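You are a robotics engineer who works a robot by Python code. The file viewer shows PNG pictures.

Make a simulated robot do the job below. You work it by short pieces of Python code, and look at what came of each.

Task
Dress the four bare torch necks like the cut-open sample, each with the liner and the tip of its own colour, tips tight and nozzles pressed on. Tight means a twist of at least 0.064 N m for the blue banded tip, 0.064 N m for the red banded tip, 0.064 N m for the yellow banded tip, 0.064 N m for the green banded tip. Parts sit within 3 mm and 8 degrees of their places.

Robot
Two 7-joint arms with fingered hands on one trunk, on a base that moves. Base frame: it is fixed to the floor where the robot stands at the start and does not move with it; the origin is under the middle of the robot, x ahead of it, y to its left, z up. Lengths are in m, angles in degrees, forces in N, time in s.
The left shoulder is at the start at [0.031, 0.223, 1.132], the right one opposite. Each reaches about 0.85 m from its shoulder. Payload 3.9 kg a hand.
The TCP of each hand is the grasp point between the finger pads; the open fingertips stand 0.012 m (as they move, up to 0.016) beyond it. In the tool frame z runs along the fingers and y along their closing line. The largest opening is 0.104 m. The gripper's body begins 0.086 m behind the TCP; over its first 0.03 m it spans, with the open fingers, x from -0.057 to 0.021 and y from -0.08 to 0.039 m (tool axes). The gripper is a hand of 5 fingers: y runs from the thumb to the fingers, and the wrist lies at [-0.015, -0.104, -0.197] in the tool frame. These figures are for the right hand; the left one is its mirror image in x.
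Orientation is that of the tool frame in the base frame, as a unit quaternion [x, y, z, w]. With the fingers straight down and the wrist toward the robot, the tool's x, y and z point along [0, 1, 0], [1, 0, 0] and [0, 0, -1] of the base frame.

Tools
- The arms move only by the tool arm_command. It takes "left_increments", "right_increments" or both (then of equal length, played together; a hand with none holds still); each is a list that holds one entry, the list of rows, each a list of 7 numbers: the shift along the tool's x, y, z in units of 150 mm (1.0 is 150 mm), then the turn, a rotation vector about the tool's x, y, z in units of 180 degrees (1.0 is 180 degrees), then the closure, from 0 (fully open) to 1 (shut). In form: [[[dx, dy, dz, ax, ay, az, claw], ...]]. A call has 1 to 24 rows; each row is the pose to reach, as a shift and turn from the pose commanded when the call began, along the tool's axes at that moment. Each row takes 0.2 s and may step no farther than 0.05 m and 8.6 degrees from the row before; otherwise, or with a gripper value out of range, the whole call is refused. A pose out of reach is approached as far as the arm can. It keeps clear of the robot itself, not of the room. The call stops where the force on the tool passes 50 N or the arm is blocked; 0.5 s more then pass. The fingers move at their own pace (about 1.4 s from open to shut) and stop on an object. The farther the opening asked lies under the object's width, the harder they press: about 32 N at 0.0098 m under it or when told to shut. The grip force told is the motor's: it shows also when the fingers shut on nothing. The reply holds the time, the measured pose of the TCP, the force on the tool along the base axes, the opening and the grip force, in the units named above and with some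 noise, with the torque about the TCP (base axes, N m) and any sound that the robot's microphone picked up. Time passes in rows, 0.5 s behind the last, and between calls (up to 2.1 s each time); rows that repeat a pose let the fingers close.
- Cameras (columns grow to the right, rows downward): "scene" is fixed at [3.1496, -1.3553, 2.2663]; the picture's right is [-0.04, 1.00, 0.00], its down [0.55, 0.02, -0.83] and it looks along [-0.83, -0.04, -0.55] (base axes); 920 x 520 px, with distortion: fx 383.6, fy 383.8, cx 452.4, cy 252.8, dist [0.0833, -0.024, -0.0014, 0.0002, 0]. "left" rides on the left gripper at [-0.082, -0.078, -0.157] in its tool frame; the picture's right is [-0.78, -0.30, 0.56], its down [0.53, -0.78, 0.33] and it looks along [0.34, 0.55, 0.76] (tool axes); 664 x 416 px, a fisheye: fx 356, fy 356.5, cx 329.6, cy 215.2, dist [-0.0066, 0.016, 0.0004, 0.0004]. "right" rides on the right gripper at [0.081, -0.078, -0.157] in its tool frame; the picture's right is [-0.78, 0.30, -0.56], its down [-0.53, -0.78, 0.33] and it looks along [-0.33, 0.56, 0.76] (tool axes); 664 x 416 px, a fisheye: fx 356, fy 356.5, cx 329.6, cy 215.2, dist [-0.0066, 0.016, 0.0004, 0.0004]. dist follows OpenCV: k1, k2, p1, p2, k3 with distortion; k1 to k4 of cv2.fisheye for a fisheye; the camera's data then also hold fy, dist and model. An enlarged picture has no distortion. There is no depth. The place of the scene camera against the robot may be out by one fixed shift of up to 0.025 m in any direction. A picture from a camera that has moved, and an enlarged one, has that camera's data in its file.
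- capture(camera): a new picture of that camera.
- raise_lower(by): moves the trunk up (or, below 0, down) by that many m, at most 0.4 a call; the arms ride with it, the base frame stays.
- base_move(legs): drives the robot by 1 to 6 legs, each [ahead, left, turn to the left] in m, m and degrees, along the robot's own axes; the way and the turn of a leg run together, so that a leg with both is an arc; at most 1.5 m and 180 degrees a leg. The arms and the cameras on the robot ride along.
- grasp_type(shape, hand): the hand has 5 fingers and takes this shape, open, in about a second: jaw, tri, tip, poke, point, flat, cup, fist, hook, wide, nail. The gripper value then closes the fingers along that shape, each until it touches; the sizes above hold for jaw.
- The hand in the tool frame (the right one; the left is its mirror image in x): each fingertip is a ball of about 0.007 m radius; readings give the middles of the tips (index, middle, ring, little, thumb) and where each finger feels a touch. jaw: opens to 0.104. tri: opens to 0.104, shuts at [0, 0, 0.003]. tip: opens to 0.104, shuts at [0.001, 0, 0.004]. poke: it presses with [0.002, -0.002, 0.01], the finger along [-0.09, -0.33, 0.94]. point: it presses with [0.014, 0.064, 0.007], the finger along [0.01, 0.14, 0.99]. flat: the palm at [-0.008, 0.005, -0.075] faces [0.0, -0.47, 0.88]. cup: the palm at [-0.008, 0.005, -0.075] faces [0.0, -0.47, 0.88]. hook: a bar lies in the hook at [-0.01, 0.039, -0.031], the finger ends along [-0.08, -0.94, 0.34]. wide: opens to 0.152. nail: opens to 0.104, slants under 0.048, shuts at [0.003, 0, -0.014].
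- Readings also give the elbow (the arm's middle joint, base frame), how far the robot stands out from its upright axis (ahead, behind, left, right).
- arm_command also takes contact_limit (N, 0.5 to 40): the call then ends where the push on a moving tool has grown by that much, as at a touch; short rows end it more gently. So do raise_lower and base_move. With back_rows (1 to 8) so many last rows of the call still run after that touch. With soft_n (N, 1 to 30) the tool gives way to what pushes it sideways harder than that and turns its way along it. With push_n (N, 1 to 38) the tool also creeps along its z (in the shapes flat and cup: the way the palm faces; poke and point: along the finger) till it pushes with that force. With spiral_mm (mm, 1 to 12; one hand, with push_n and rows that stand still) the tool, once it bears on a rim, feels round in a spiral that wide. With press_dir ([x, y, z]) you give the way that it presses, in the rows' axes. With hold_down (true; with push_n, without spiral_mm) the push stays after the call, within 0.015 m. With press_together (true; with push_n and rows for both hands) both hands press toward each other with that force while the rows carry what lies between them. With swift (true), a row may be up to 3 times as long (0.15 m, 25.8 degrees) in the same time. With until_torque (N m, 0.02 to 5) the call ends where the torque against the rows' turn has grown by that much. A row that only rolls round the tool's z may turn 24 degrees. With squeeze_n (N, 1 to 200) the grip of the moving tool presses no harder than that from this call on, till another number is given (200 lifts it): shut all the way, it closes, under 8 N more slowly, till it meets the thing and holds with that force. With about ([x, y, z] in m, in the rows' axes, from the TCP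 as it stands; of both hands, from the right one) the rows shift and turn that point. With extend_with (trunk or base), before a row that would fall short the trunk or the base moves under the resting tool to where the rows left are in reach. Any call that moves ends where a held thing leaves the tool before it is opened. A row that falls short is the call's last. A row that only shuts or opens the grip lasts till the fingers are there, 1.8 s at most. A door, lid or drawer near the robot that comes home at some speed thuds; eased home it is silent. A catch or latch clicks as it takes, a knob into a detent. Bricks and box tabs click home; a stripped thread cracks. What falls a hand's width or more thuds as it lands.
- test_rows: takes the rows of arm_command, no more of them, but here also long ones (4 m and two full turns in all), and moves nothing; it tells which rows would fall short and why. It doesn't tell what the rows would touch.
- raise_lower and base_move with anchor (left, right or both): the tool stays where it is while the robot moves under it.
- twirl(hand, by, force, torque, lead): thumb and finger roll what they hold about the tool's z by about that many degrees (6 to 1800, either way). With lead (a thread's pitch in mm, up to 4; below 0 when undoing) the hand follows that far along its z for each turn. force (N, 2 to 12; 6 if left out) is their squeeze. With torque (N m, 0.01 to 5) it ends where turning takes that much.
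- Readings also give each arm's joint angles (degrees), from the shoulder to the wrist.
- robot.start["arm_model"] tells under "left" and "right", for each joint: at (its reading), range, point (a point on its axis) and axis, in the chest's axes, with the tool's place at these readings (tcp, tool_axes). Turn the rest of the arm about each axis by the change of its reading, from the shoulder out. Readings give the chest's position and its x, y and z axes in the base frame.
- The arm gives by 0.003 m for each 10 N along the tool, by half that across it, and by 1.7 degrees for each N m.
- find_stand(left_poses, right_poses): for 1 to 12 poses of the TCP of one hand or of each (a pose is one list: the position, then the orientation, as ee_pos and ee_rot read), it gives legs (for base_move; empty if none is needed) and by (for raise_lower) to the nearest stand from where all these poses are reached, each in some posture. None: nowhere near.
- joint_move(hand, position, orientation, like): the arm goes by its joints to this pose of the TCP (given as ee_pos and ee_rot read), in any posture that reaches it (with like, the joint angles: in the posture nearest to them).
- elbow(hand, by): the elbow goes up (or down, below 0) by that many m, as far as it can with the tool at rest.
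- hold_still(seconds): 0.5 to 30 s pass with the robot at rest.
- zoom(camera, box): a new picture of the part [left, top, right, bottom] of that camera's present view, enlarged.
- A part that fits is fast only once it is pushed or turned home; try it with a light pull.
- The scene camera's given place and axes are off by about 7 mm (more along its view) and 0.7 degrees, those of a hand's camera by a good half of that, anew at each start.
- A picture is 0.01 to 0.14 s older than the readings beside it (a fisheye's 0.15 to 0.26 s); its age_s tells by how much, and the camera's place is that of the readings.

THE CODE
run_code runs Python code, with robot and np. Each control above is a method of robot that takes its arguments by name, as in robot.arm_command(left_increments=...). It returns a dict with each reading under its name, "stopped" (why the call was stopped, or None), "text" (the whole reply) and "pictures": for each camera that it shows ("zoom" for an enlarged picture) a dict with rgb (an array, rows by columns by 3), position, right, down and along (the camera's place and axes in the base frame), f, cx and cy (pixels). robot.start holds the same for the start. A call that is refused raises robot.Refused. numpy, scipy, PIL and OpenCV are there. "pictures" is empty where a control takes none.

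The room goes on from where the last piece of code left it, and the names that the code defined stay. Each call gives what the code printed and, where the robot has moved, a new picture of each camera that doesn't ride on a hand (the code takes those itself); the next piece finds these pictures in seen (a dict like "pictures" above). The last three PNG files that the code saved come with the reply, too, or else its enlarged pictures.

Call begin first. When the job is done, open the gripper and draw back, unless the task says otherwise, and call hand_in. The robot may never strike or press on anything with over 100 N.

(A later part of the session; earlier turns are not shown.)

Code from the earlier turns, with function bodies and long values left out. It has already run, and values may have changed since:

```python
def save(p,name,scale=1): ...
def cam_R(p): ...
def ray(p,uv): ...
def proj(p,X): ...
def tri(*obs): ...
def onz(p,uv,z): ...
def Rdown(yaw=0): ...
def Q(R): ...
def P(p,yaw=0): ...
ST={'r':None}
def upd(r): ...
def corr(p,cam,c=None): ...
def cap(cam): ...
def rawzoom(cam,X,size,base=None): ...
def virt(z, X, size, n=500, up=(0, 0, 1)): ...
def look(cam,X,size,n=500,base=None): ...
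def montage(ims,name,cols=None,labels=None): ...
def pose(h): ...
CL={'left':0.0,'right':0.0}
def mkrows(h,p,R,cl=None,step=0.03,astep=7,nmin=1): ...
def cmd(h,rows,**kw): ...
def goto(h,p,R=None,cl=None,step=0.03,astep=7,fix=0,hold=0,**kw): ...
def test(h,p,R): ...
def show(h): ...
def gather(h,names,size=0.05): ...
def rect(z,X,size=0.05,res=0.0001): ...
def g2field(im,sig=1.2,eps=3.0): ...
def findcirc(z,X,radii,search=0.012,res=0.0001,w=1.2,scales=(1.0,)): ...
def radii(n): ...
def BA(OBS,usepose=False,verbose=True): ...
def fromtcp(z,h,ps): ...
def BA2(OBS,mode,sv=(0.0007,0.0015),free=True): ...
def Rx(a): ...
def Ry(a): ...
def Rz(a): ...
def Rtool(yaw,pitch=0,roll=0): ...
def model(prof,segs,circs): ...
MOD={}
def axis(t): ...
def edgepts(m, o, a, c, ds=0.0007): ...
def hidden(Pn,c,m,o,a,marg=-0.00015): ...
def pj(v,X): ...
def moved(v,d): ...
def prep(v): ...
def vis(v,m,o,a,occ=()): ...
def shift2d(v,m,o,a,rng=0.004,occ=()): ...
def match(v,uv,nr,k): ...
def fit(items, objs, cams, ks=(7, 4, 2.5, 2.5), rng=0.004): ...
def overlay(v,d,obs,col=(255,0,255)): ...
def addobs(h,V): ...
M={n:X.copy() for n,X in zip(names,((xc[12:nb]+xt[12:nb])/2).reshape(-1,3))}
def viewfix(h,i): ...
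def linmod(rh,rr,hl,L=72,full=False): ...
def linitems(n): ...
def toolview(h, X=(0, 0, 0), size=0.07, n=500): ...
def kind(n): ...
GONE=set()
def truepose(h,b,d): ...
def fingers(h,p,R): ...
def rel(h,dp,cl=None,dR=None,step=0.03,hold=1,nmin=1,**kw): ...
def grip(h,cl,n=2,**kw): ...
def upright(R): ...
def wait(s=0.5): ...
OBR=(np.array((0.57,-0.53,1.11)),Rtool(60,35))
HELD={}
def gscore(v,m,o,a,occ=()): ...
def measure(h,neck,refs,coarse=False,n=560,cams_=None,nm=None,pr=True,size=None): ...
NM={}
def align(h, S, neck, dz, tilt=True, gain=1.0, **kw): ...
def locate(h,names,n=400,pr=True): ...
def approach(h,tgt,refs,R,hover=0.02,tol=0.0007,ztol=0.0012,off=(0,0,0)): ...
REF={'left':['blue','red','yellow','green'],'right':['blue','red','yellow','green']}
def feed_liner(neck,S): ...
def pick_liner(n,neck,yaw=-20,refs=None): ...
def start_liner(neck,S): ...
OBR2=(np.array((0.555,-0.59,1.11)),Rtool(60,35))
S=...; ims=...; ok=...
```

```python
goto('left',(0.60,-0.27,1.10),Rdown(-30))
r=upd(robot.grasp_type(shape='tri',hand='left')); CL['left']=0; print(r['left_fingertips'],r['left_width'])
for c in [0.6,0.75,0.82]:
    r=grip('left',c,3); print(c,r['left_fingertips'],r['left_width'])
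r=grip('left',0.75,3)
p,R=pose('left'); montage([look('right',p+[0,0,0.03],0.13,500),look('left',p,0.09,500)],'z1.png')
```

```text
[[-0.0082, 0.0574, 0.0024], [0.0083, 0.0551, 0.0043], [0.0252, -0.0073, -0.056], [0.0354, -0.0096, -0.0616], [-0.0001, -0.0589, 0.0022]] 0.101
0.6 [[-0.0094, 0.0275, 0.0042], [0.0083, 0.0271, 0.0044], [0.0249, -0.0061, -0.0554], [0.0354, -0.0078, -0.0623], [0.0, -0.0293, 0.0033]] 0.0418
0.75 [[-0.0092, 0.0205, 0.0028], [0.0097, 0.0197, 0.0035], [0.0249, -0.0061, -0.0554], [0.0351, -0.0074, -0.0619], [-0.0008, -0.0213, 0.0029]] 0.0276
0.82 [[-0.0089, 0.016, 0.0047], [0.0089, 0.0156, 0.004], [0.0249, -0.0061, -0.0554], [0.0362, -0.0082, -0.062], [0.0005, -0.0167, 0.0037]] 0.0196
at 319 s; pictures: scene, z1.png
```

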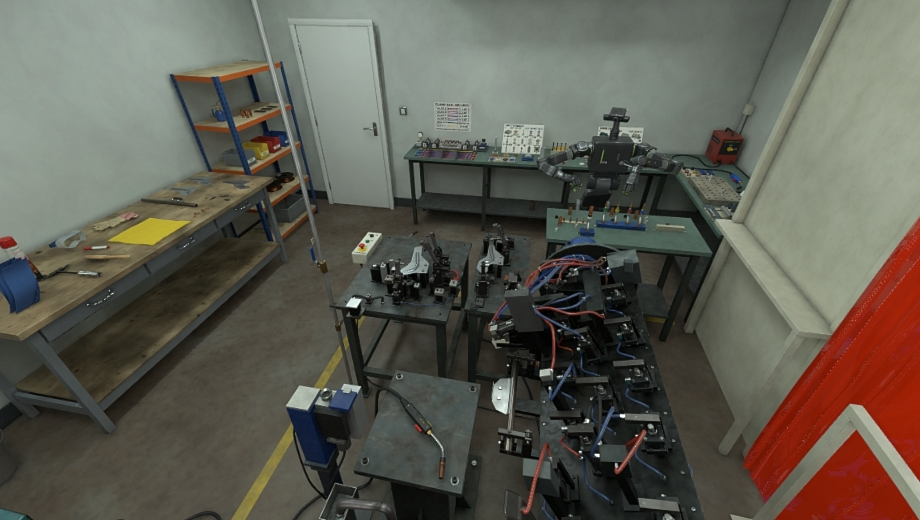

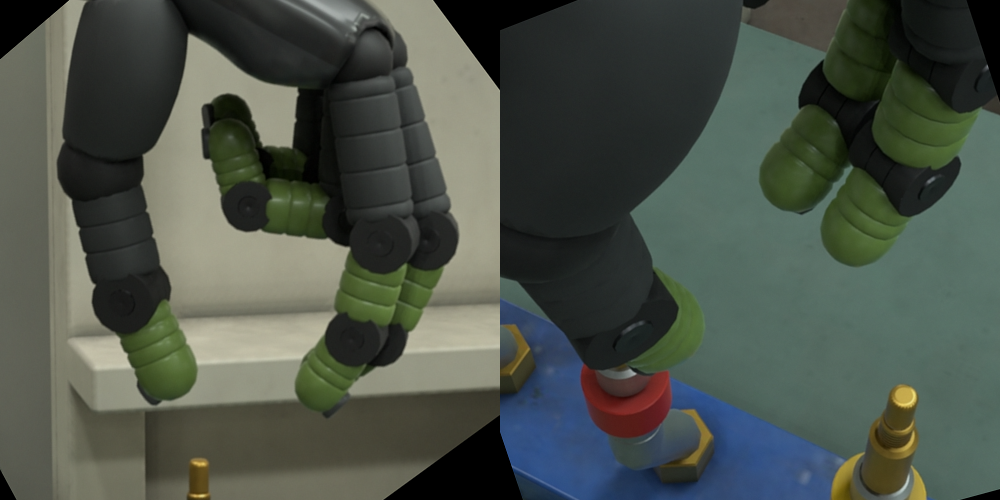

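```python
MOD['ring']=model([(0,12.6),(-0.4,13),(-14,13)],[(-0.8,13,-13.5,13)],[(-0.4,13,'back'),(0,12.65,'front'),(0,8.5,'full'),(-13.8,13,'front')])
def fingers(h,p,R):
    ft=np.array(ST['r'][h+'_fingertips']); out=[]
    fd=[(0,0,0),(0,0.003,-0.006),(0,0.007,-0.012),(0,0.01,-0.02),(0,0.013,-0.03)]
    Ls=[(0,fd,0.0085),(4,[(0,0,0),(0,-0.003,-0.006),(0,-0.008,-0.016),(0,-0.011,-0.026),(0,-0.013,-0.036)],0.0105)]
    if ST['r'][h+'_shape'] in('tri','jaw'): Ls.append((1,fd,0.0085))
    for k,dirs,r in Ls:
        for d in dirs: out.append((p+R@(ft[k]+d),r))
    return out
goto('right',*OBR)
R_=Rdown(-40); tg=np.array([M['ring3'][0],M['ring3'][1],0.8628])
goto('left',[tg[0],tg[1],1.10],R_,cl=0.64)
L=approach('left',tg,['ring3','d1','d2','noz1'],R_,hover=0.03,tol=0.001,ztol=0.001,off=(0,0.0005,0)); show('left'); print(ST['r']['left_fingertips'])
montage([look('left',tg,0.09,500),look('scene',tg+[0,0,0.04],0.25,500)],'z1.png')
```

```text
locate left [('ring3', 0.79), ('d1', 0.67), ('d2', 0.59), ('noz1', 0.61)] d [-0.3 -1.7  3.7] true [0.6118 0.0646 0.8963] ax [-0.06  0.39]
locate left [('ring3', 0.68), ('d1', 0.73), ('d2', 0.75)] d [ 0.7 -1.6  0.1] true [0.6147 0.0691 0.8634] ax [0.04 0.38]
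locate left [('ring3', 0.66), ('d1', 0.65), ('d2', 0.55), ('noz1', 0.44)] d [ 0.7  1.5 -1.5] true [0.6151 0.068  0.8618] ax [0.12 0.17]
locate left [('ring3', 0.68), ('d1', 0.57), ('d2', 0.51), ('noz1', 0.55)] d [-0.9  0.2 -0.3] true [0.616  0.0649 0.8626] ax [0.25 0.11]
locate left [('ring3', 0.67), ('d1', 0.55), ('d2', 0.74), ('noz1', 0.5)] d [-0.6  0.8 -1.9] true [0.6166 0.0658 0.8619] ax [ 0.14 -0.07]
locate left [('ring3', 0.65), ('d1', 0.62), ('d2', 0.71), ('noz1', 0.51)] d [-0.6  0.4 -1.8] true [0.6166 0.0671 0.8624] ax [ 0.3  -0.15]
approach err [-0.99 -0.7   0.37]
left t 331.0 p [0.6162, 0.0666, 0.8627] q [0.907, 0.421, 0.001, -0.002] F [0.3, 0.4, -0.1] T [0.02, 0.0, 0.0] w 0.0367 g 0.1 J [54.8, 68.0, -73.0, 85.9, 92.4, -37.7, -23.5]
[[-0.0087, 0.0248, 0.004], [0.0093, 0.026, 0.0041], [0.0249, -0.0061, -0.0554], [0.0362, -0.0082, -0.062], [0.0006, -0.0269, 0.0026]]
at 331 s; pictures: scene, z1.png
```

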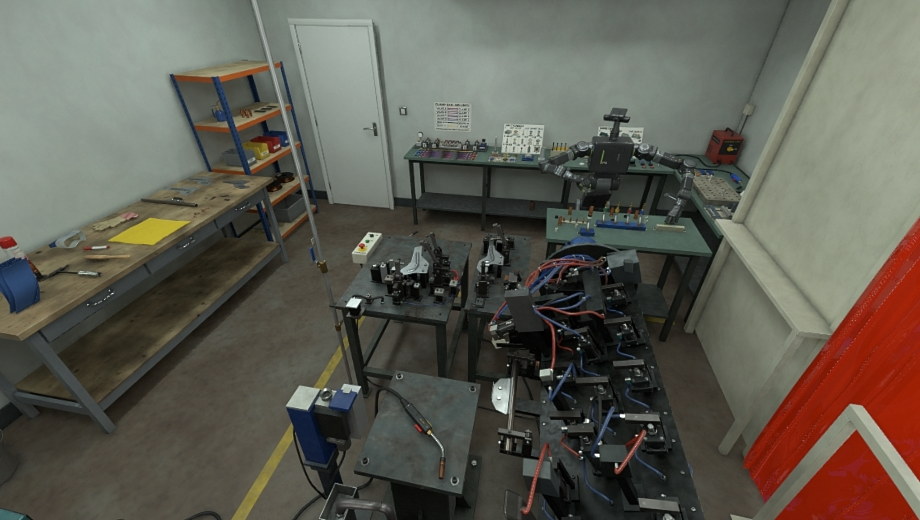

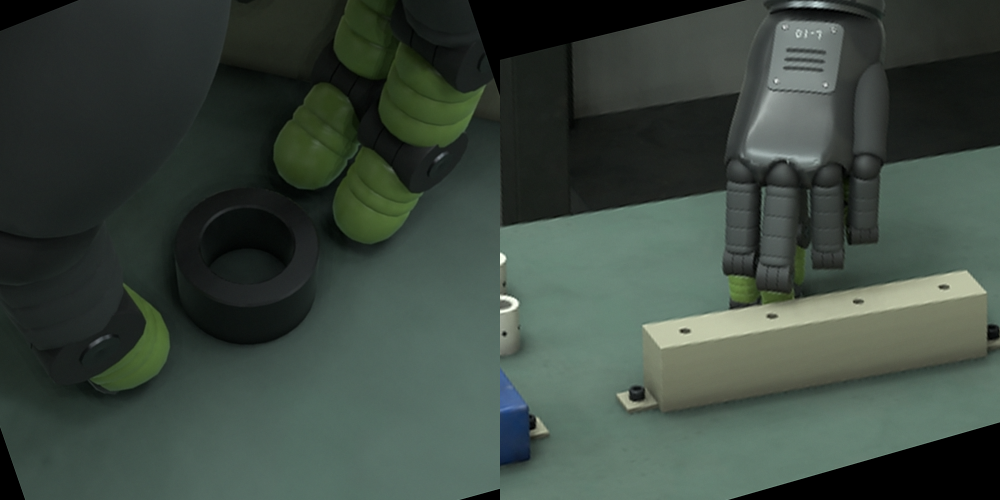

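```python
r=grip('left',1.0,3,squeeze_n=6); print(r['left_touch'],r['left_fingertips'],r['left_finger_force'],r['left_width'],r['left_mean force'])
ims=[look('left',tg,0.06,400)]
r=rel('left',(0,0,0.03),step=0.006); GONE.add('ring3'); print(r.get('left_touch'))
p,R=pose('left'); ims.append(look('left',p,0.06,400))
r=rel('left',(0,0,0.19),step=0.025)
goto('left',M['blue']+[0,0,0.055],Rdown(-40),step=0.025); rel('left',(0,0,-0.012),step=0.006,hold=3); show('left')
HELD['left']=dict(m=MOD['ring'],o=np.array([0,0.0005,-0.0015]),a=np.array([0,0,-1.]))
S=measure('left','blue',REF,coarse=True,n=400); montage(ims+S['ims'],'z1.png')
```

```text
[[-0.0062, 0.0112, 0.0057], [0.005, 0.0091, 0.0036], None, None, [0.0001, -0.0137, 0.0038]] [[-0.0091, 0.0134, 0.0036], [0.0076, 0.0146, 0.0042], [0.0249, -0.0066, -0.0579], [0.0376, -0.0076, -0.0654], [0.0006, -0.0197, 0.0027]] 4.3 0.016 [-0.01, 0.12, 0.11]
[[-0.0055, 0.0105, 0.0041], [0.006, 0.0091, 0.0036], None, None, [0.001, -0.0138, 0.0029]]
left t 340.4 p [0.6375, -0.1438, 1.0659] q [0.907, 0.421, 0.001, -0.002] F [0.15, -0.19, 0.03] T [-0.04, -0.02, -0.01] w 0.016 g 5.2 J [82.2, 47.6, -71.5, 97.2, 75.5, -67.3, 16.6]
refs [('l', 'blue', 0.77), ('l', 'red', 0.83), ('l', 'yellow', 0.86), ('l', 'green', 0.82), ('r', 'blue', 0.7), ('r', 'red', 0.84), ('r', 'yellow', 0.81), ('r', 'green', 0.86)] held [0.83, 0.74] | bottom-neck [-2.21  1.52 26.99] tilt [ 0.08 -0.78] | in tool [-0.3 -1.5 -1.4] [-0.3  0.5]
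at 340 s; pictures: scene, z1.png
```

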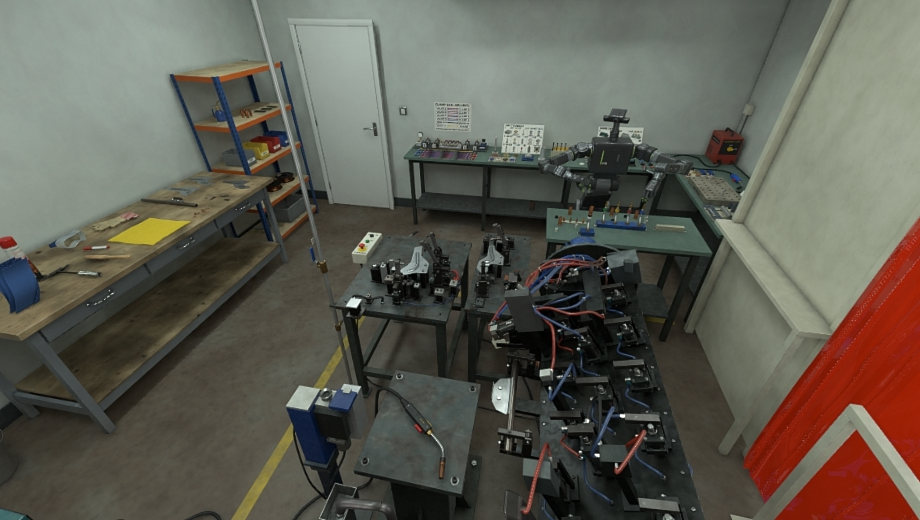

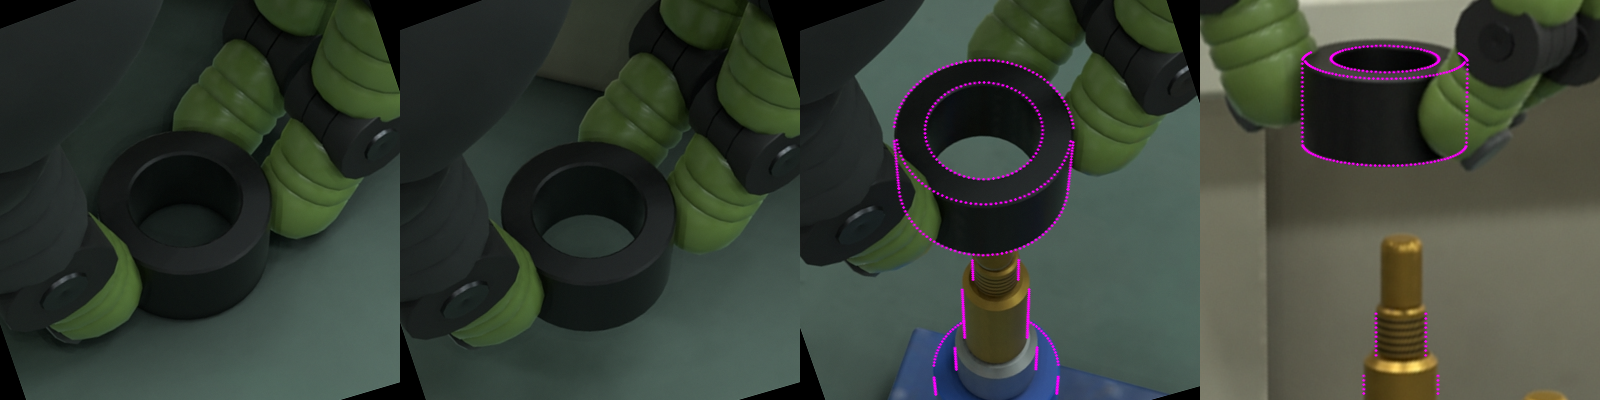

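```python
def lower(h,neck,S,stops,final,tol=0.0008,cl=3,over=0.002,refs=None):
    refs=refs or REF
    for k,dz in enumerate(stops):
        r=align(h,S,neck,dz,tilt=(k==0 and np.hypot(*S['a'][:2])>0.02),**({} if k==0 else dict(contact_limit=cl))); S=measure(h,neck,refs,n=400)
        if r['stopped'] or min(S['q'])<0.35: return S,False
        for i in range(2):
            e=S['bot']-M[neck]
            if np.hypot(*e[:2])<tol*(1.6 if k<len(stops)-1 else 1): break
            r=rel(h,[-e[0]*0.8,-e[1]*0.8,-0.001],hold=1); S=measure(h,neck,refs,n=400)
    e=S['bot']-M[neck]
    r=rel(h,[-e[0]*0.5,-e[1]*0.5,final-over-e[2]],step=0.003,contact_limit=cl,hold=2); show(h); S=measure(h,neck,refs,n=400)
    return S,abs(S['bot'][2]-M[neck][2]-final)<0.0015
S,ok=lower('left','blue',S,[0.016,-0.005,-0.027],-0.046); print(ok); montage(S['ims'],'z1.png')
```

```text
refs [('l', 'blue', 0.79), ('l', 'red', 0.85), ('l', 'yellow', 0.86), ('l', 'green', 0.81), ('r', 'blue', 0.71), ('r', 'red', 0.84), ('r', 'yellow', 0.79), ('r', 'green', 0.85)] held [0.81, 0.77] | bottom-neck [ 0.13  0.5  16.03] tilt [ 0.34 -0.57] | in tool [ 0.1 -1.4 -1.4] [-0.   0.6]
refs [('l', 'blue', 0.82), ('l', 'red', 0.86), ('l', 'yellow', 0.86), ('l', 'green', 0.83), ('r', 'blue', 0.75), ('r', 'red', 0.84), ('r', 'yellow', 0.82), ('r', 'green', 0.89)] held [0.76, 0.34] | bottom-neck [-0.89 -0.2  -2.11] tilt [ 1.37 -0.89] | in tool [-0.5 -1.7 -2. ] [0.4 1.6]
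False
at 343 s; pictures: scene, z1.png
```

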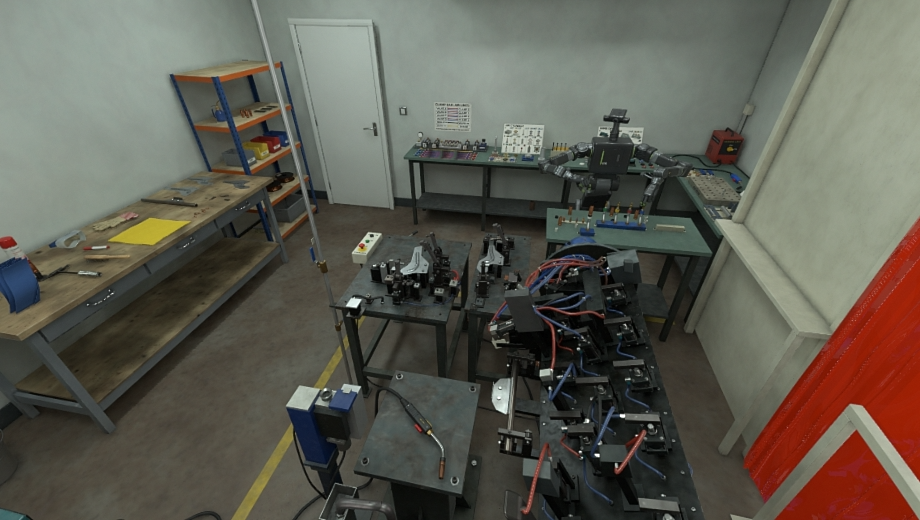

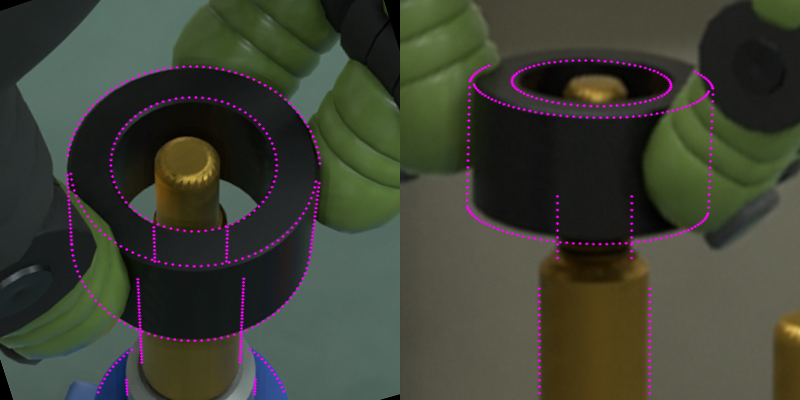

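```python
_measure=measure
def measure(h,neck,refs,**kw):
    m=HELD[h]['m']
    if -m['prof'][-1,0]<0.03: kw.setdefault('size',0.065)
    return _measure(h,neck,refs,**kw)
def lower(h,neck,S,stops,final,tol=0.0008,cl=3,over=0.002,refs=None,tilt0=True):
    refs=refs or REF
    for k,dz in enumerate(stops):
        r=align(h,S,neck,dz,tilt=(k==0 and tilt0 and np.hypot(*S['a'][:2])>0.02),**({} if (k==0 and tilt0) else dict(contact_limit=cl))); S=measure(h,neck,refs,n=400)
        if r['stopped'] or max(S['q'])<0.5: return S,False
        for i in range(2):
            e=S['bot']-M[neck]
            if np.hypot(*e[:2])<tol*(1.6 if k<len(stops)-1 else 1): break
            r=rel(h,[-e[0]*0.8,-e[1]*0.8,-0.001],hold=1); S=measure(h,neck,refs,n=400)
    e=S['bot']-M[neck]
    r=rel(h,[-e[0]*0.5,-e[1]*0.5,final-over-e[2]],step=0.003,contact_limit=cl,hold=2); show(h); S=measure(h,neck,refs,n=400)
    return S,abs(S['bot'][2]-M[neck][2]-final)<0.0015
S=measure('left','blue',REF,n=400)
S,ok=lower('left','blue',S,[-0.027],-0.046,tilt0=False); print(ok); montage(S['ims']+S['raw'],'z1.png')
```

```text
refs [('l', 'blue', 0.85), ('l', 'red', 0.86), ('l', 'yellow', 0.86), ('l', 'green', 0.83), ('r', 'blue', 0.73), ('r', 'red', 0.84), ('r', 'yellow', 0.81), ('r', 'green', 0.9)] held [0.7, 0.31] | bottom-neck [-0.89 -0.21 -2.09] tilt [ 1.67 -0.82] | in tool [-0.4 -1.6 -2. ] [0.6 1.8]
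refs [('l', 'blue', 0.91), ('l', 'red', 0.85), ('l', 'yellow', 0.86), ('r', 'blue', 0.76), ('r', 'red', 0.87), ('r', 'yellow', 0.81), ('r', 'green', 0.88)] held [0.68, 0.75] | bottom-neck [  0.49   0.   -29.86] tilt [ 0.3  -0.64] | in tool [-0.5 -1.6 -1.9] [-0.1  0.5]
STOPPED left stopped in row 9 (left hand): the force on the tool changed by as much as was asked; the commanded pose now lies on the row's line, as far along as the tool got
left t 346.5 p [0.6394, -0.1462, 0.9925] q [0.907, 0.421, 0.001, -0.002] F [0.5, 1.53, 2.67] T [0.0, 0.01, 0.0] w 0.0153 g 5.9 J [74.2, 47.3, -74.2, 96.5, 69.1, -59.2, 17.0]
refs [('l', 'blue', 0.91), ('l', 'red', 0.87), ('l', 'yellow', 0.85), ('r', 'blue', 0.95), ('r', 'red', 0.79), ('r', 'yellow', 0.78), ('r', 'green', 0.87)] held [0.82, 0.87] | bottom-neck [ -0.01  -0.53 -45.28] tilt [-0.97 -1.57] | in tool [ 0.  -1.7 -1.9] [-1.6  0.2]
True
at 347 s; pictures: scene, z1.png
```

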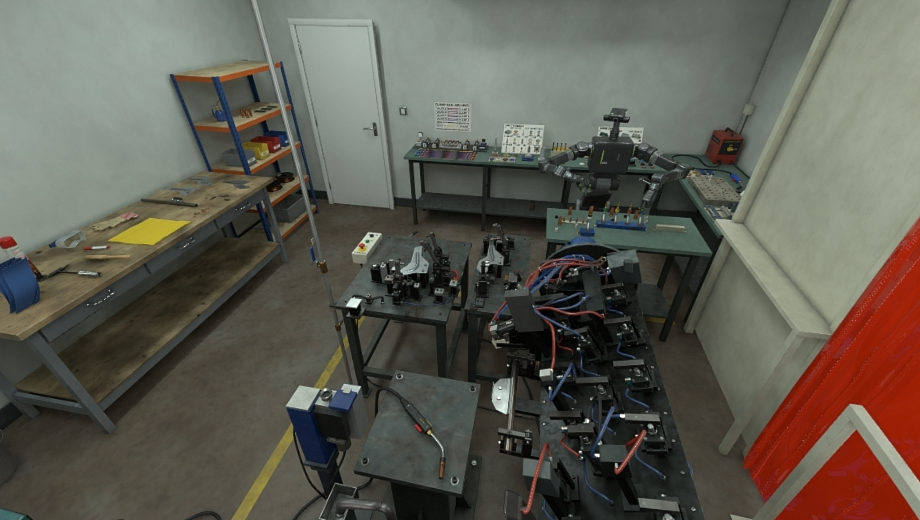

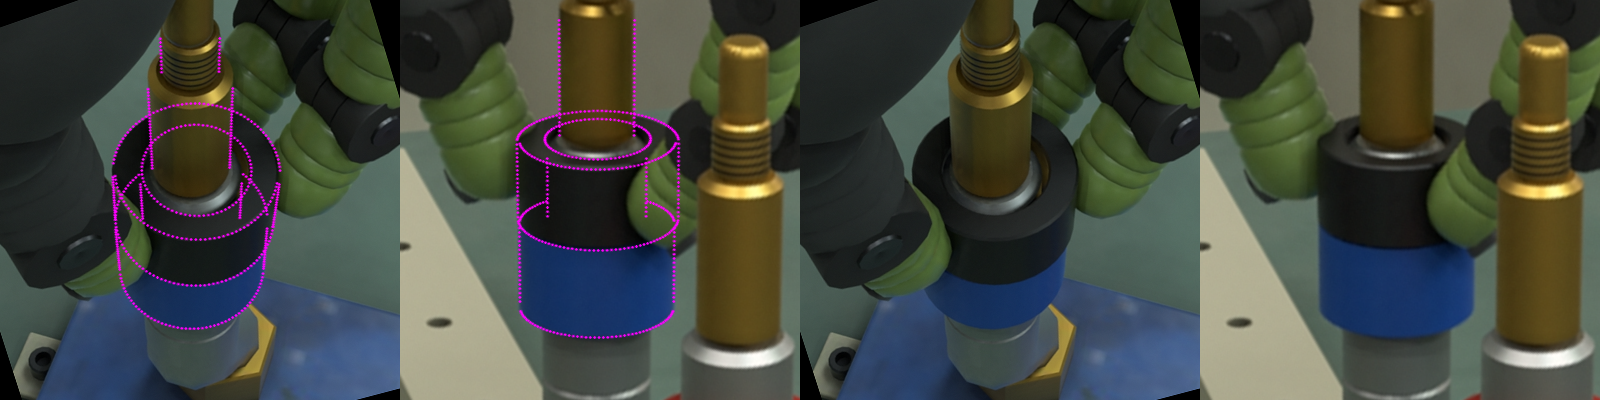

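```python
MOD['neckR']=model([(11.5,2.3),(10.6,3.2),(0.01,3.2),(0,3.4),(-0.6,4),(-9,4),(-9.01,4.2),(-10.8,6),(-32,6),(-32.01,13),(-46,13),(-46.01,12.6),(-61,12.6),(-61.01,8.5),(-70,8.5)],
   [(-1,4,-8,4),(-11.5,6,-31,6),(-47,12.6,-60,12.6)],[(-61,12.6,'front')])
def release(h,cl,up=0.065):
    grip(h,cl,3); r=rel(h,(0,0,up),step=0.008,contact_limit=4); return r
release('left',0.62); NM['blue']=MOD['neckR']
ims=[look('right',M['blue']-[0,0,0.025],0.09,400)]
def pick(h,n,yaw,z,cl,refs,sq=6,off=(0,-0.001,0),hover=0.03,zsafe=1.09,via=None):
    p,R=pose(h); goto(h,[p[0],p[1],max(p[2],zsafe)],R,cl=cl)
    R_=Rdown(yaw); tg=np.array([M[n][0],M[n][1],z])
    t=test(h,tg,R_); assert 'every row' in t, t
    goto(h,[tg[0],tg[1],zsafe],R_,cl=cl)
    goto(h,tg+[0,0,hover+0.06],R_,step=0.02)
    L=approach(h,tg,[n]+refs,R_,hover=hover,tol=0.0013,ztol=0.001,off=off); show(h)
    return L
def take(h,n,sq=6,up=0.03,size=0.06):
    r=grip(h,1.0,3,squeeze_n=sq); print(r.get(h+'_touch'),r[h+'_finger_force'],r[h+'_width'],r[h+'_mean force'])
    r=rel(h,(0,0,up),step=0.006); GONE.add(n); print(r.get(h+'_touch'))
    p,R=pose(h); return look(h,p-[0,0,0.005],size,400)
L=pick('left','ring1',-65,0.8625,0.64,['noz2','ring2','yellow','green'])
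ims+=[L['ims'][0],look('scene',M['ring1']+[0,0,0.04],0.25,400),look('right',M['ring1']+[0,0,0.04],0.2,400)]
montage(ims,'z1.png')
```

```text
locate left [('ring1', 0.76), ('noz2', 0.6), ('ring2', 0.71), ('yellow', 0.64), ('green', 0.61)] d [ 1.7  0.4 -0.6] true [ 0.4848 -0.1771  0.8934] ax [-0.   -0.36]
locate left [('ring1', 0.64), ('noz2', 0.69), ('ring2', 0.92), ('yellow', 0.55)] d [ 1.5 -1.3  1.7] true [ 0.4828 -0.1797  0.8655] ax [-0.07 -0.27]
STOPPED left stopped in row 2 (left hand): the force on the tool changed by as much as was asked; the commanded pose now lies on the row's line, as far along as the tool got
locate left [('ring1', 0.75), ('noz2', 0.54), ('ring2', 0.86), ('yellow', 0.57)] d [ 0.6 -0.  -0.1] true [ 0.4835 -0.1785  0.8623] ax [-0.04 -0.25]
approach err [ 1.45 -0.39  0.23]
left t 360.3 p [0.4838, -0.1783, 0.8619] q [0.976, 0.218, -0.001, 0.003] F [-0.1, -0.7, -0.1] T [-0.05, 0.0, 0.03] w 0.0376 g 0.0 J [55.7, 52.9, -80.4, 114.5, 59.6, -44.7, 6.5]
at 360 s; pictures: scene, z1.png
```

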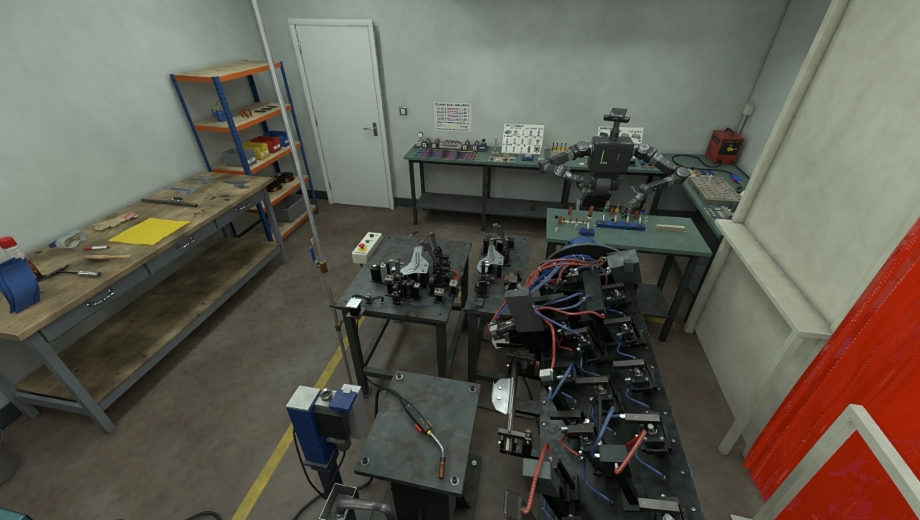

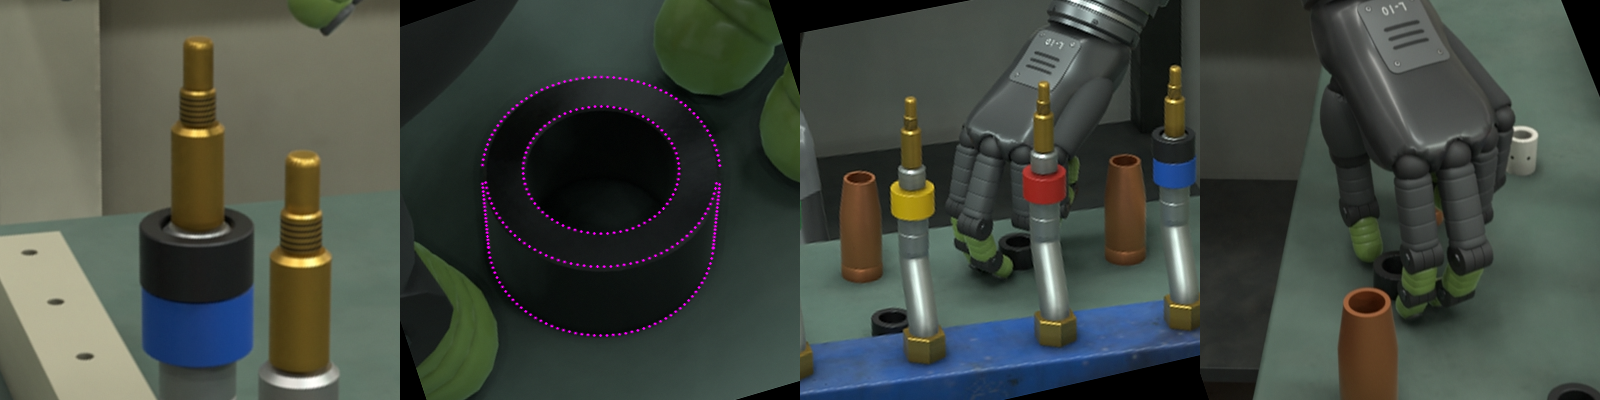

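```python
rel('left',(0.0012,-0.0003,0.001))
ims=[take('left','ring1')]
def carry(h,neck,m,o,yaw,dz=0.043,zsafe=1.085):
    p,R=pose(h); rel(h,(0,0,zsafe-p[2]),step=0.025)
    goto(h,[M[neck][0],M[neck][1],zsafe],Rdown(yaw),step=0.025); rel(h,(0,0,M[neck][2]+dz-zsafe),step=0.008,hold=3); show(h)
    HELD[h]=dict(m=m,o=np.array(o),a=np.array([0,0,-1.]))
    return measure(h,neck,REF,coarse=True,n=400)
S=carry('left','red',MOD['ring'],[0,-0.001,-0.0015],-40); ims+=S['ims']
if min(S['q'])>0.5 and np.hypot(*S['a'][:2])<0.1:
    S,ok=lower('left','red',S,[0.016,-0.005,-0.027],-0.046); print(ok); ims+=S['ims']
    if ok:
        release('left',0.62); NM['red']=MOD['neckR']; ims.append(look('right',M['red']-[0,0,0.025],0.09,400))
montage(ims,'z1.png',3)
```

```text
[[-0.0055, 0.01, 0.0037], [0.0066, 0.0108, 0.0037], None, None, [0.0019, -0.0126, 0.003]] 6.0 0.0188 [-0.04, 0.02, 0.01]
[[-0.0066, 0.0095, 0.0035], [0.0057, 0.0112, 0.0031], None, None, [0.002, -0.0119, 0.0026]]
left t 369.5 p [0.6266, -0.2259, 1.0676] q [0.907, 0.422, 0.0, -0.002] F [-0.24, 0.08, -0.25] T [-0.03, 0.01, 0.01] w 0.019 g 5.9 J [82.3, 36.6, -72.1, 96.6, 68.5, -70.3, 26.8]
refs [('l', 'red', 0.8), ('l', 'blue', 0.91), ('l', 'yellow', 0.81), ('l', 'green', 0.87), ('r', 'red', 0.84), ('r', 'blue', 0.8), ('r', 'yellow', 0.84), ('r', 'green', 0.89)] held [0.76, 0.82] | bottom-neck [ 0.91 -1.71 29.89] tilt [ 0.27 -0.66] | in tool [ 0.6 -0.3 -0.8] [-0.2  0.6]
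refs [('l', 'red', 0.81), ('l', 'blue', 0.91), ('l', 'yellow', 0.85), ('l', 'green', 0.85), ('r', 'red', 0.86), ('r', 'blue', 0.78), ('r', 'yellow', 0.84), ('r', 'green', 0.9)] held [0.8, 0.84] | bottom-neck [ 1.24 -0.01 15.36] tilt [-1.5   1.34] | in tool [ 1.  -0.5 -0.4] [ 0.2 -2.1]
refs [('l', 'red', 0.85), ('l', 'blue', 0.92), ('l', 'yellow', 0.86), ('l', 'green', 0.84), ('r', 'red', 0.86), ('r', 'blue', 0.98), ('r', 'yellow', 0.85), ('r', 'green', 0.89)] held [0.6, 0.37] | bottom-neck [-0.61  0.47 -2.36] tilt [ 0.13 -1.16] | in tool [ 0.2 -0.7 -1.6] [-0.7  0.8]
refs [('l', 'red', 0.88), ('l', 'blue', 0.93), ('l', 'yellow', 0.86), ('l', 'green', 0.82), ('r', 'red', 0.86), ('r', 'blue', 0.92), ('r', 'yellow', 0.82), ('r', 'green', 0.88)] held [0.62, 0.46] | bottom-neck [ -0.13  -1.15 -26.58] tilt [-0.67 -1.93] | in tool [ 0.1 -0.5 -1.8] [-1.8  0.6]
refs [('l', 'red', 0.88), ('l', 'blue', 0.94), ('l', 'yellow', 0.85), ('l', 'green', 0.83), ('r', 'red', 0.81), ('r', 'blue', 0.82), ('r', 'yellow', 0.84), ('r', 'green', 0.88)] held [0.81, 0.58] | bottom-neck [  0.97  -0.63 -29.42] tilt [-1.72 -1.89] | in tool [ 0.3 -0.5 -1. ] [-2.4 -0.2]
refs [('l', 'red', 0.94), ('l', 'blue', 0.94), ('l', 'yellow', 0.86), ('l', 'green', 0.85), ('r', 'red', 0.85), ('r', 'blue', 0.8), ('r', 'yellow', 0.82), ('r', 'green', 0.88)] held [0.68, 0.49] | bottom-neck [  1.22   0.77 -31.29] tilt [-0.79 -1.52] | in tool [ 0.5 -0.3 -1. ] [-1.5  0.3]
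STOPPED left stopped in row 8 (left hand): the force on the tool changed by as much as was asked; the commanded pose now lies on the row's line, as far along as the tool got
left t 376.4 p [0.6244, -0.2241, 0.9929] q [0.906, 0.423, 0.0, -0.001] F [-0.58, -0.49, 3.29] T [-0.01, -0.01, -0.02] w 0.0186 g 6.0 J [75.4, 37.5, -75.7, 96.9, 62.0, -62.9, 28.0]
refs [('l', 'red', 0.91), ('l', 'blue', 0.96), ('l', 'yellow', 0.89), ('l', 'green', 0.84), ('r', 'red', 0.95), ('r', 'blue', 0.82), ('r', 'yellow', 0.85), ('r', 'green', 0.91)] held [0.79, 0.68] | bottom-neck [  0.01   0.31 -45.26] tilt [-1.31 -1.35] | in tool [ 0.3 -0.6 -1.6] [-1.8 -0.2]
True
at 382 s; pictures: scene, z1.png
```

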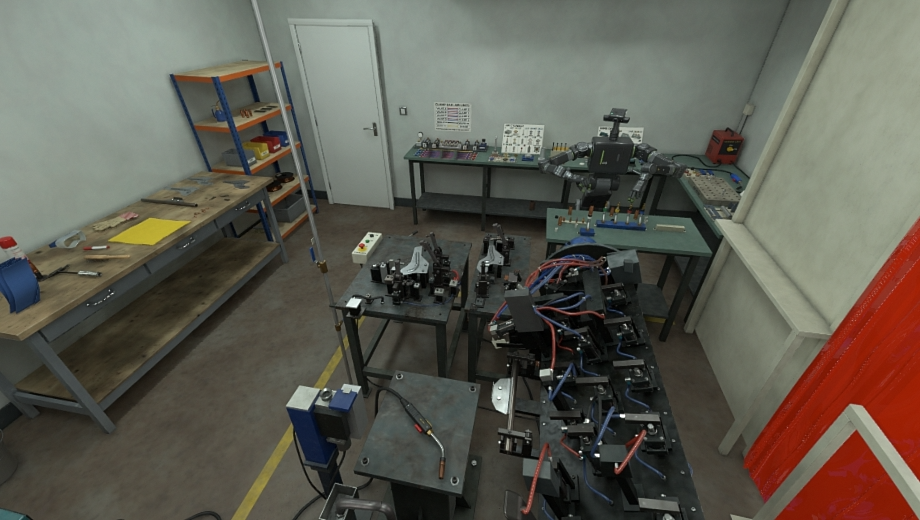

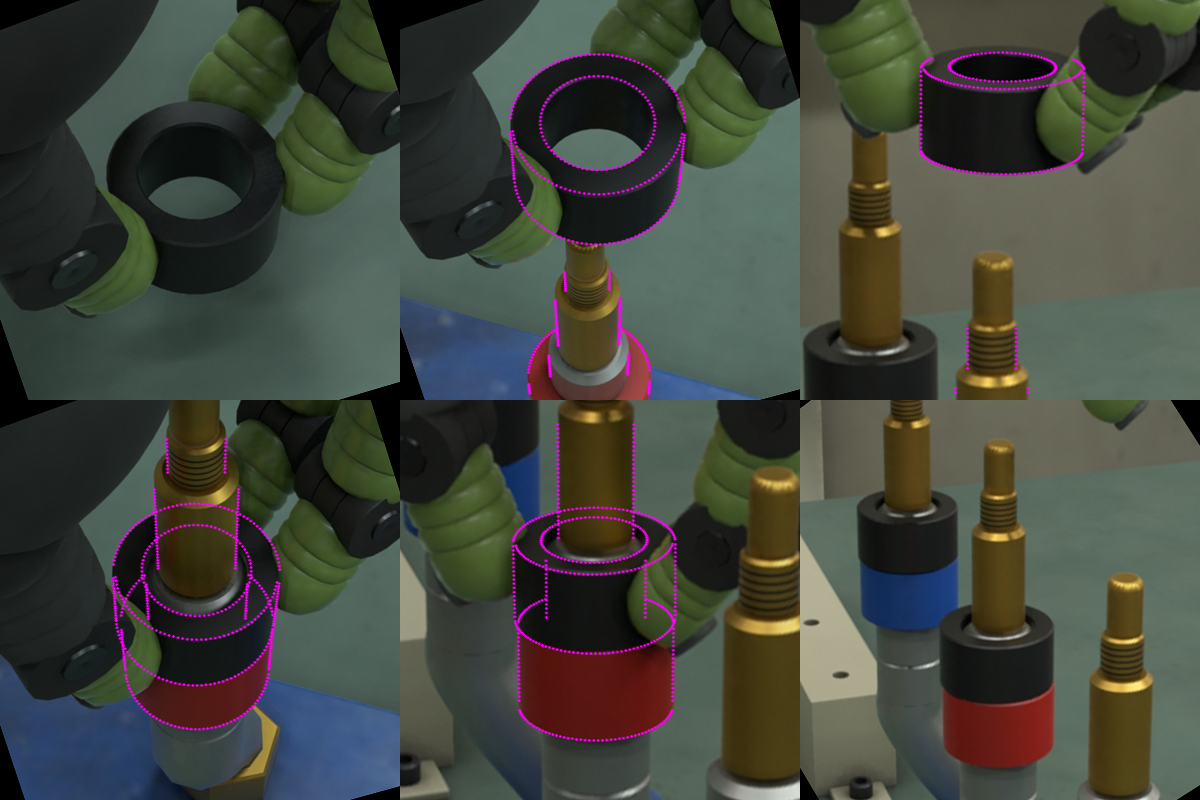

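```python
MOD['d']=model([(0,9.5),(-0.3,9.7),(-24,9.7)],[(-0.8,9.7,-23.5,9.7)],[(-0.3,9.7,'back'),(0,9.5,'front'),(-23.8,9.7,'front')])
L=pick('left','d1',-58,0.868,0.70,['noz1','blue','ring2','noz2','red'])
ims=[L['ims'][0],take('left','d1')]
S=carry('left','blue',MOD['d'],[0,-0.001,-0.0055],-40,dz=0.048,zsafe=1.09); ims+=S['ims']
montage(ims,'z1.png')
```

```text
locate left [('d1', 0.78), ('noz1', 0.54), ('blue', 0.82), ('ring2', 0.95)] d [ 0.6  0.9 -1. ] true [ 0.5748 -0.0677  0.8969] ax [-0.16 -0.03]
locate left [('d1', 0.71), ('noz1', 0.56), ('blue', 0.83), ('ring2', 0.95)] d [ 0.6 -0.6 -1.7] true [ 0.5766 -0.0686  0.8717] ax [-0.11  0.  ]
locate left [('d1', 0.82), ('noz1', 0.54), ('blue', 0.71), ('ring2', 0.93)] d [ 0.3 -0.3 -0.1] true [ 0.5764 -0.07    0.8708] ax [-0.12 -0.03]
locate left [('d1', 0.87), ('noz1', 0.52), ('blue', 0.63), ('ring2', 0.93)] d [0.1 0.5 0.2] true [ 0.5765 -0.0702  0.8685] ax [-0.12 -0.02]
approach err [ 0.43  0.54 -0.49]
left t 391.1 p [0.5769, -0.0696, 0.868] q [0.961, 0.278, -0.001, -0.001] F [0.2, -0.2, 0.0] T [0.01, -0.02, -0.01] w 0.0318 g 0.1 J [56.0, 59.3, -73.1, 97.4, 82.5, -43.5, -18.5]
[[-0.0059, 0.006, 0.0056], [0.0051, 0.0077, 0.0029], None, None, [-0.0006, -0.0099, 0.0032]] 4.8 0.0102 [0.08, -0.05, 0.49]
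[[-0.0059, 0.0057, 0.0042], [0.0063, 0.0072, 0.0041], None, None, [-0.0002, -0.0098, 0.0033]]
left t 399.3 p [0.6362, -0.1446, 1.0727] q [0.906, 0.423, 0.001, 0.001] F [0.32, -0.28, -0.32] T [-0.01, 0.0, -0.04] w 0.0101 g 5.8 J [81.1, 47.2, -68.9, 97.3, 74.9, -69.0, 16.5]
refs [('l', 'blue', 0.88), ('l', 'red', 0.86), ('l', 'yellow', 0.85), ('l', 'green', 0.83), ('r', 'blue', 0.73), ('r', 'red', 0.96), ('r', 'yellow', 0.79), ('r', 'green', 0.86)] held [0.83, 0.55] | bottom-neck [-1.31  2.2  30.23] tilt [ 1.75 -0.8 ] | in tool [ 1.4 -0.4 -5.7] [0.7 1.9]
at 399 s; pictures: scene, z1.png
```

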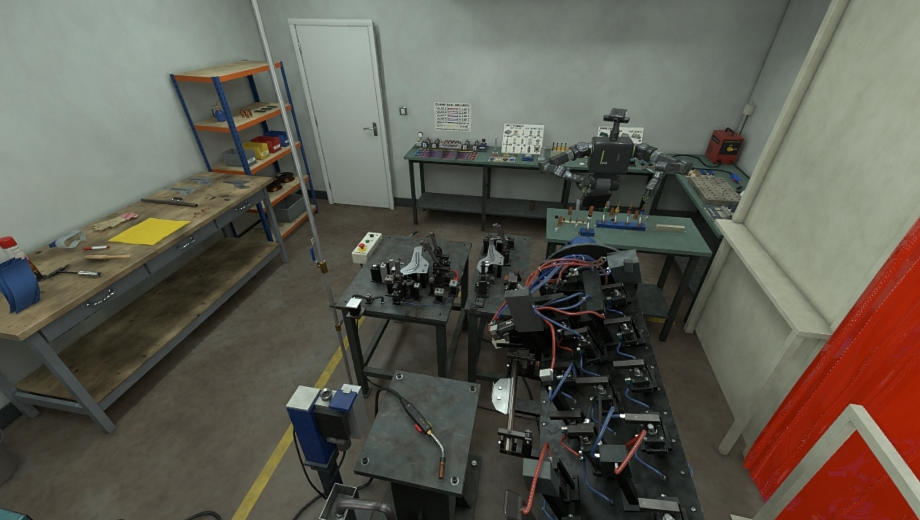

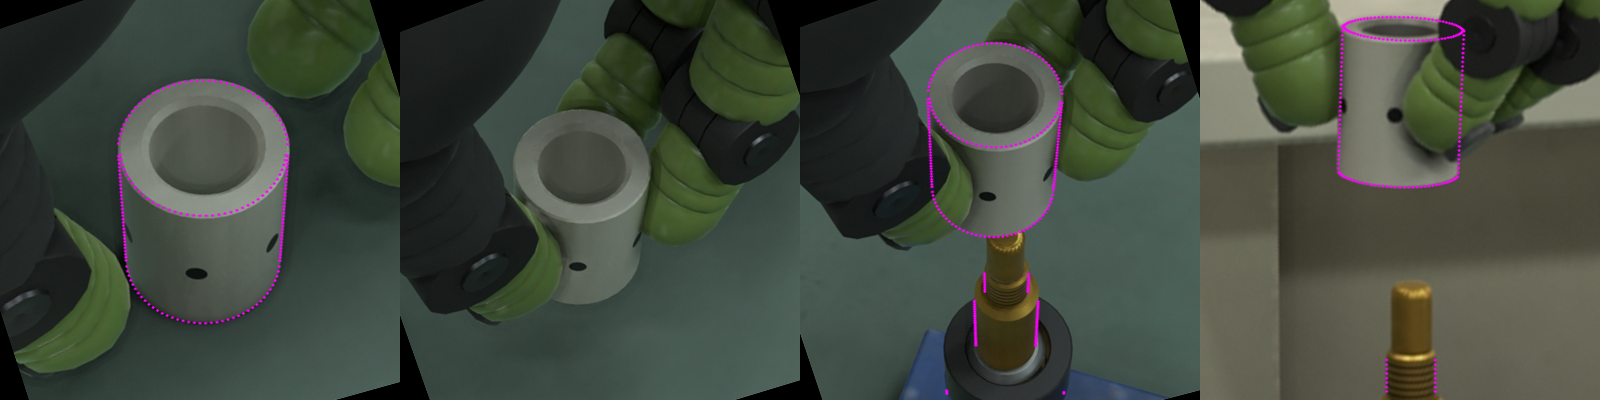

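```python
MOD['neckD']=model([(11.5,2.3),(10.6,3.2),(0.01,3.2),(0,3.4),(-0.6,4),(-8,4),(-8.01,9.7),(-32,9.7),(-32.01,13),(-46,13),(-46.01,12.6),(-61,12.6),(-61.01,8.5),(-70,8.5)],
   [(-1,4,-7,4),(10,3.2,1,3.2),(-47,12.6,-60,12.6)],[(-61,12.6,'front')])
S,ok=lower('left','blue',S,[0.016,-0.003],-0.032,over=0.003); print(ok); montage(S['ims']+S['raw'],'z1.png')
```

```text
refs [('l', 'blue', 0.86), ('l', 'red', 0.9), ('l', 'yellow', 0.87), ('l', 'green', 0.85), ('r', 'blue', 0.73), ('r', 'red', 0.96), ('r', 'yellow', 0.8), ('r', 'green', 0.87)] held [0.85, 0.54] | bottom-neck [-1.12 -0.8  16.54] tilt [-1.03 -0.35] | in tool [ 0.8 -0.8 -6.1] [-0.7  1.1]
refs [('l', 'blue', 0.86), ('l', 'red', 0.91), ('l', 'yellow', 0.87), ('l', 'green', 0.82), ('r', 'blue', 0.73), ('r', 'red', 0.96), ('r', 'yellow', 0.83), ('r', 'green', 0.9)] held [0.73, 0.6] | bottom-neck [ 0.27  0.04 14.84] tilt [-2.96 -1.  ] | in tool [ 0.6 -0.9 -6.2] [-2.4  0.1]
refs [('l', 'blue', 0.89), ('l', 'red', 0.91), ('l', 'yellow', 0.86), ('l', 'green', 0.82), ('r', 'blue', 0.72), ('r', 'red', 0.96), ('r', 'yellow', 0.84), ('r', 'green', 0.9)] held [0.82, 0.5] | bottom-neck [ 0.28 -0.07 -0.53] tilt [-3.17 -0.82] | in tool [ 0.1 -1.4 -7.1] [-2.5 -0.2]
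STOPPED left stopped in row 12 (left hand): the force on the tool changed by as much as was asked; the commanded pose now lies on the row's line, as far along as the tool got
left t 405.5 p [0.6373, -0.1451, 1.0117] q [0.907, 0.422, 0.007, 0.013] F [0.5, -0.5, 1.8] T [0.01, 0.01, 0.02] w 0.0096 g 5.9 J [74.8, 48.6, -71.9, 98.7, 69.3, -60.2, 17.7]
refs [('l', 'blue', 0.94), ('l', 'red', 0.94), ('l', 'yellow', 0.85), ('r', 'blue', 0.84), ('r', 'red', 0.96), ('r', 'yellow', 0.79), ('r', 'green', 0.86)] held [0.94, 0.52] | bottom-neck [  0.33   0.66 -31.25] tilt [-1.44 -0.76] | in tool [ 0.8 -0.5 -6.7] [-1.2  1.1]
True
at 406 s; pictures: scene, z1.png
```

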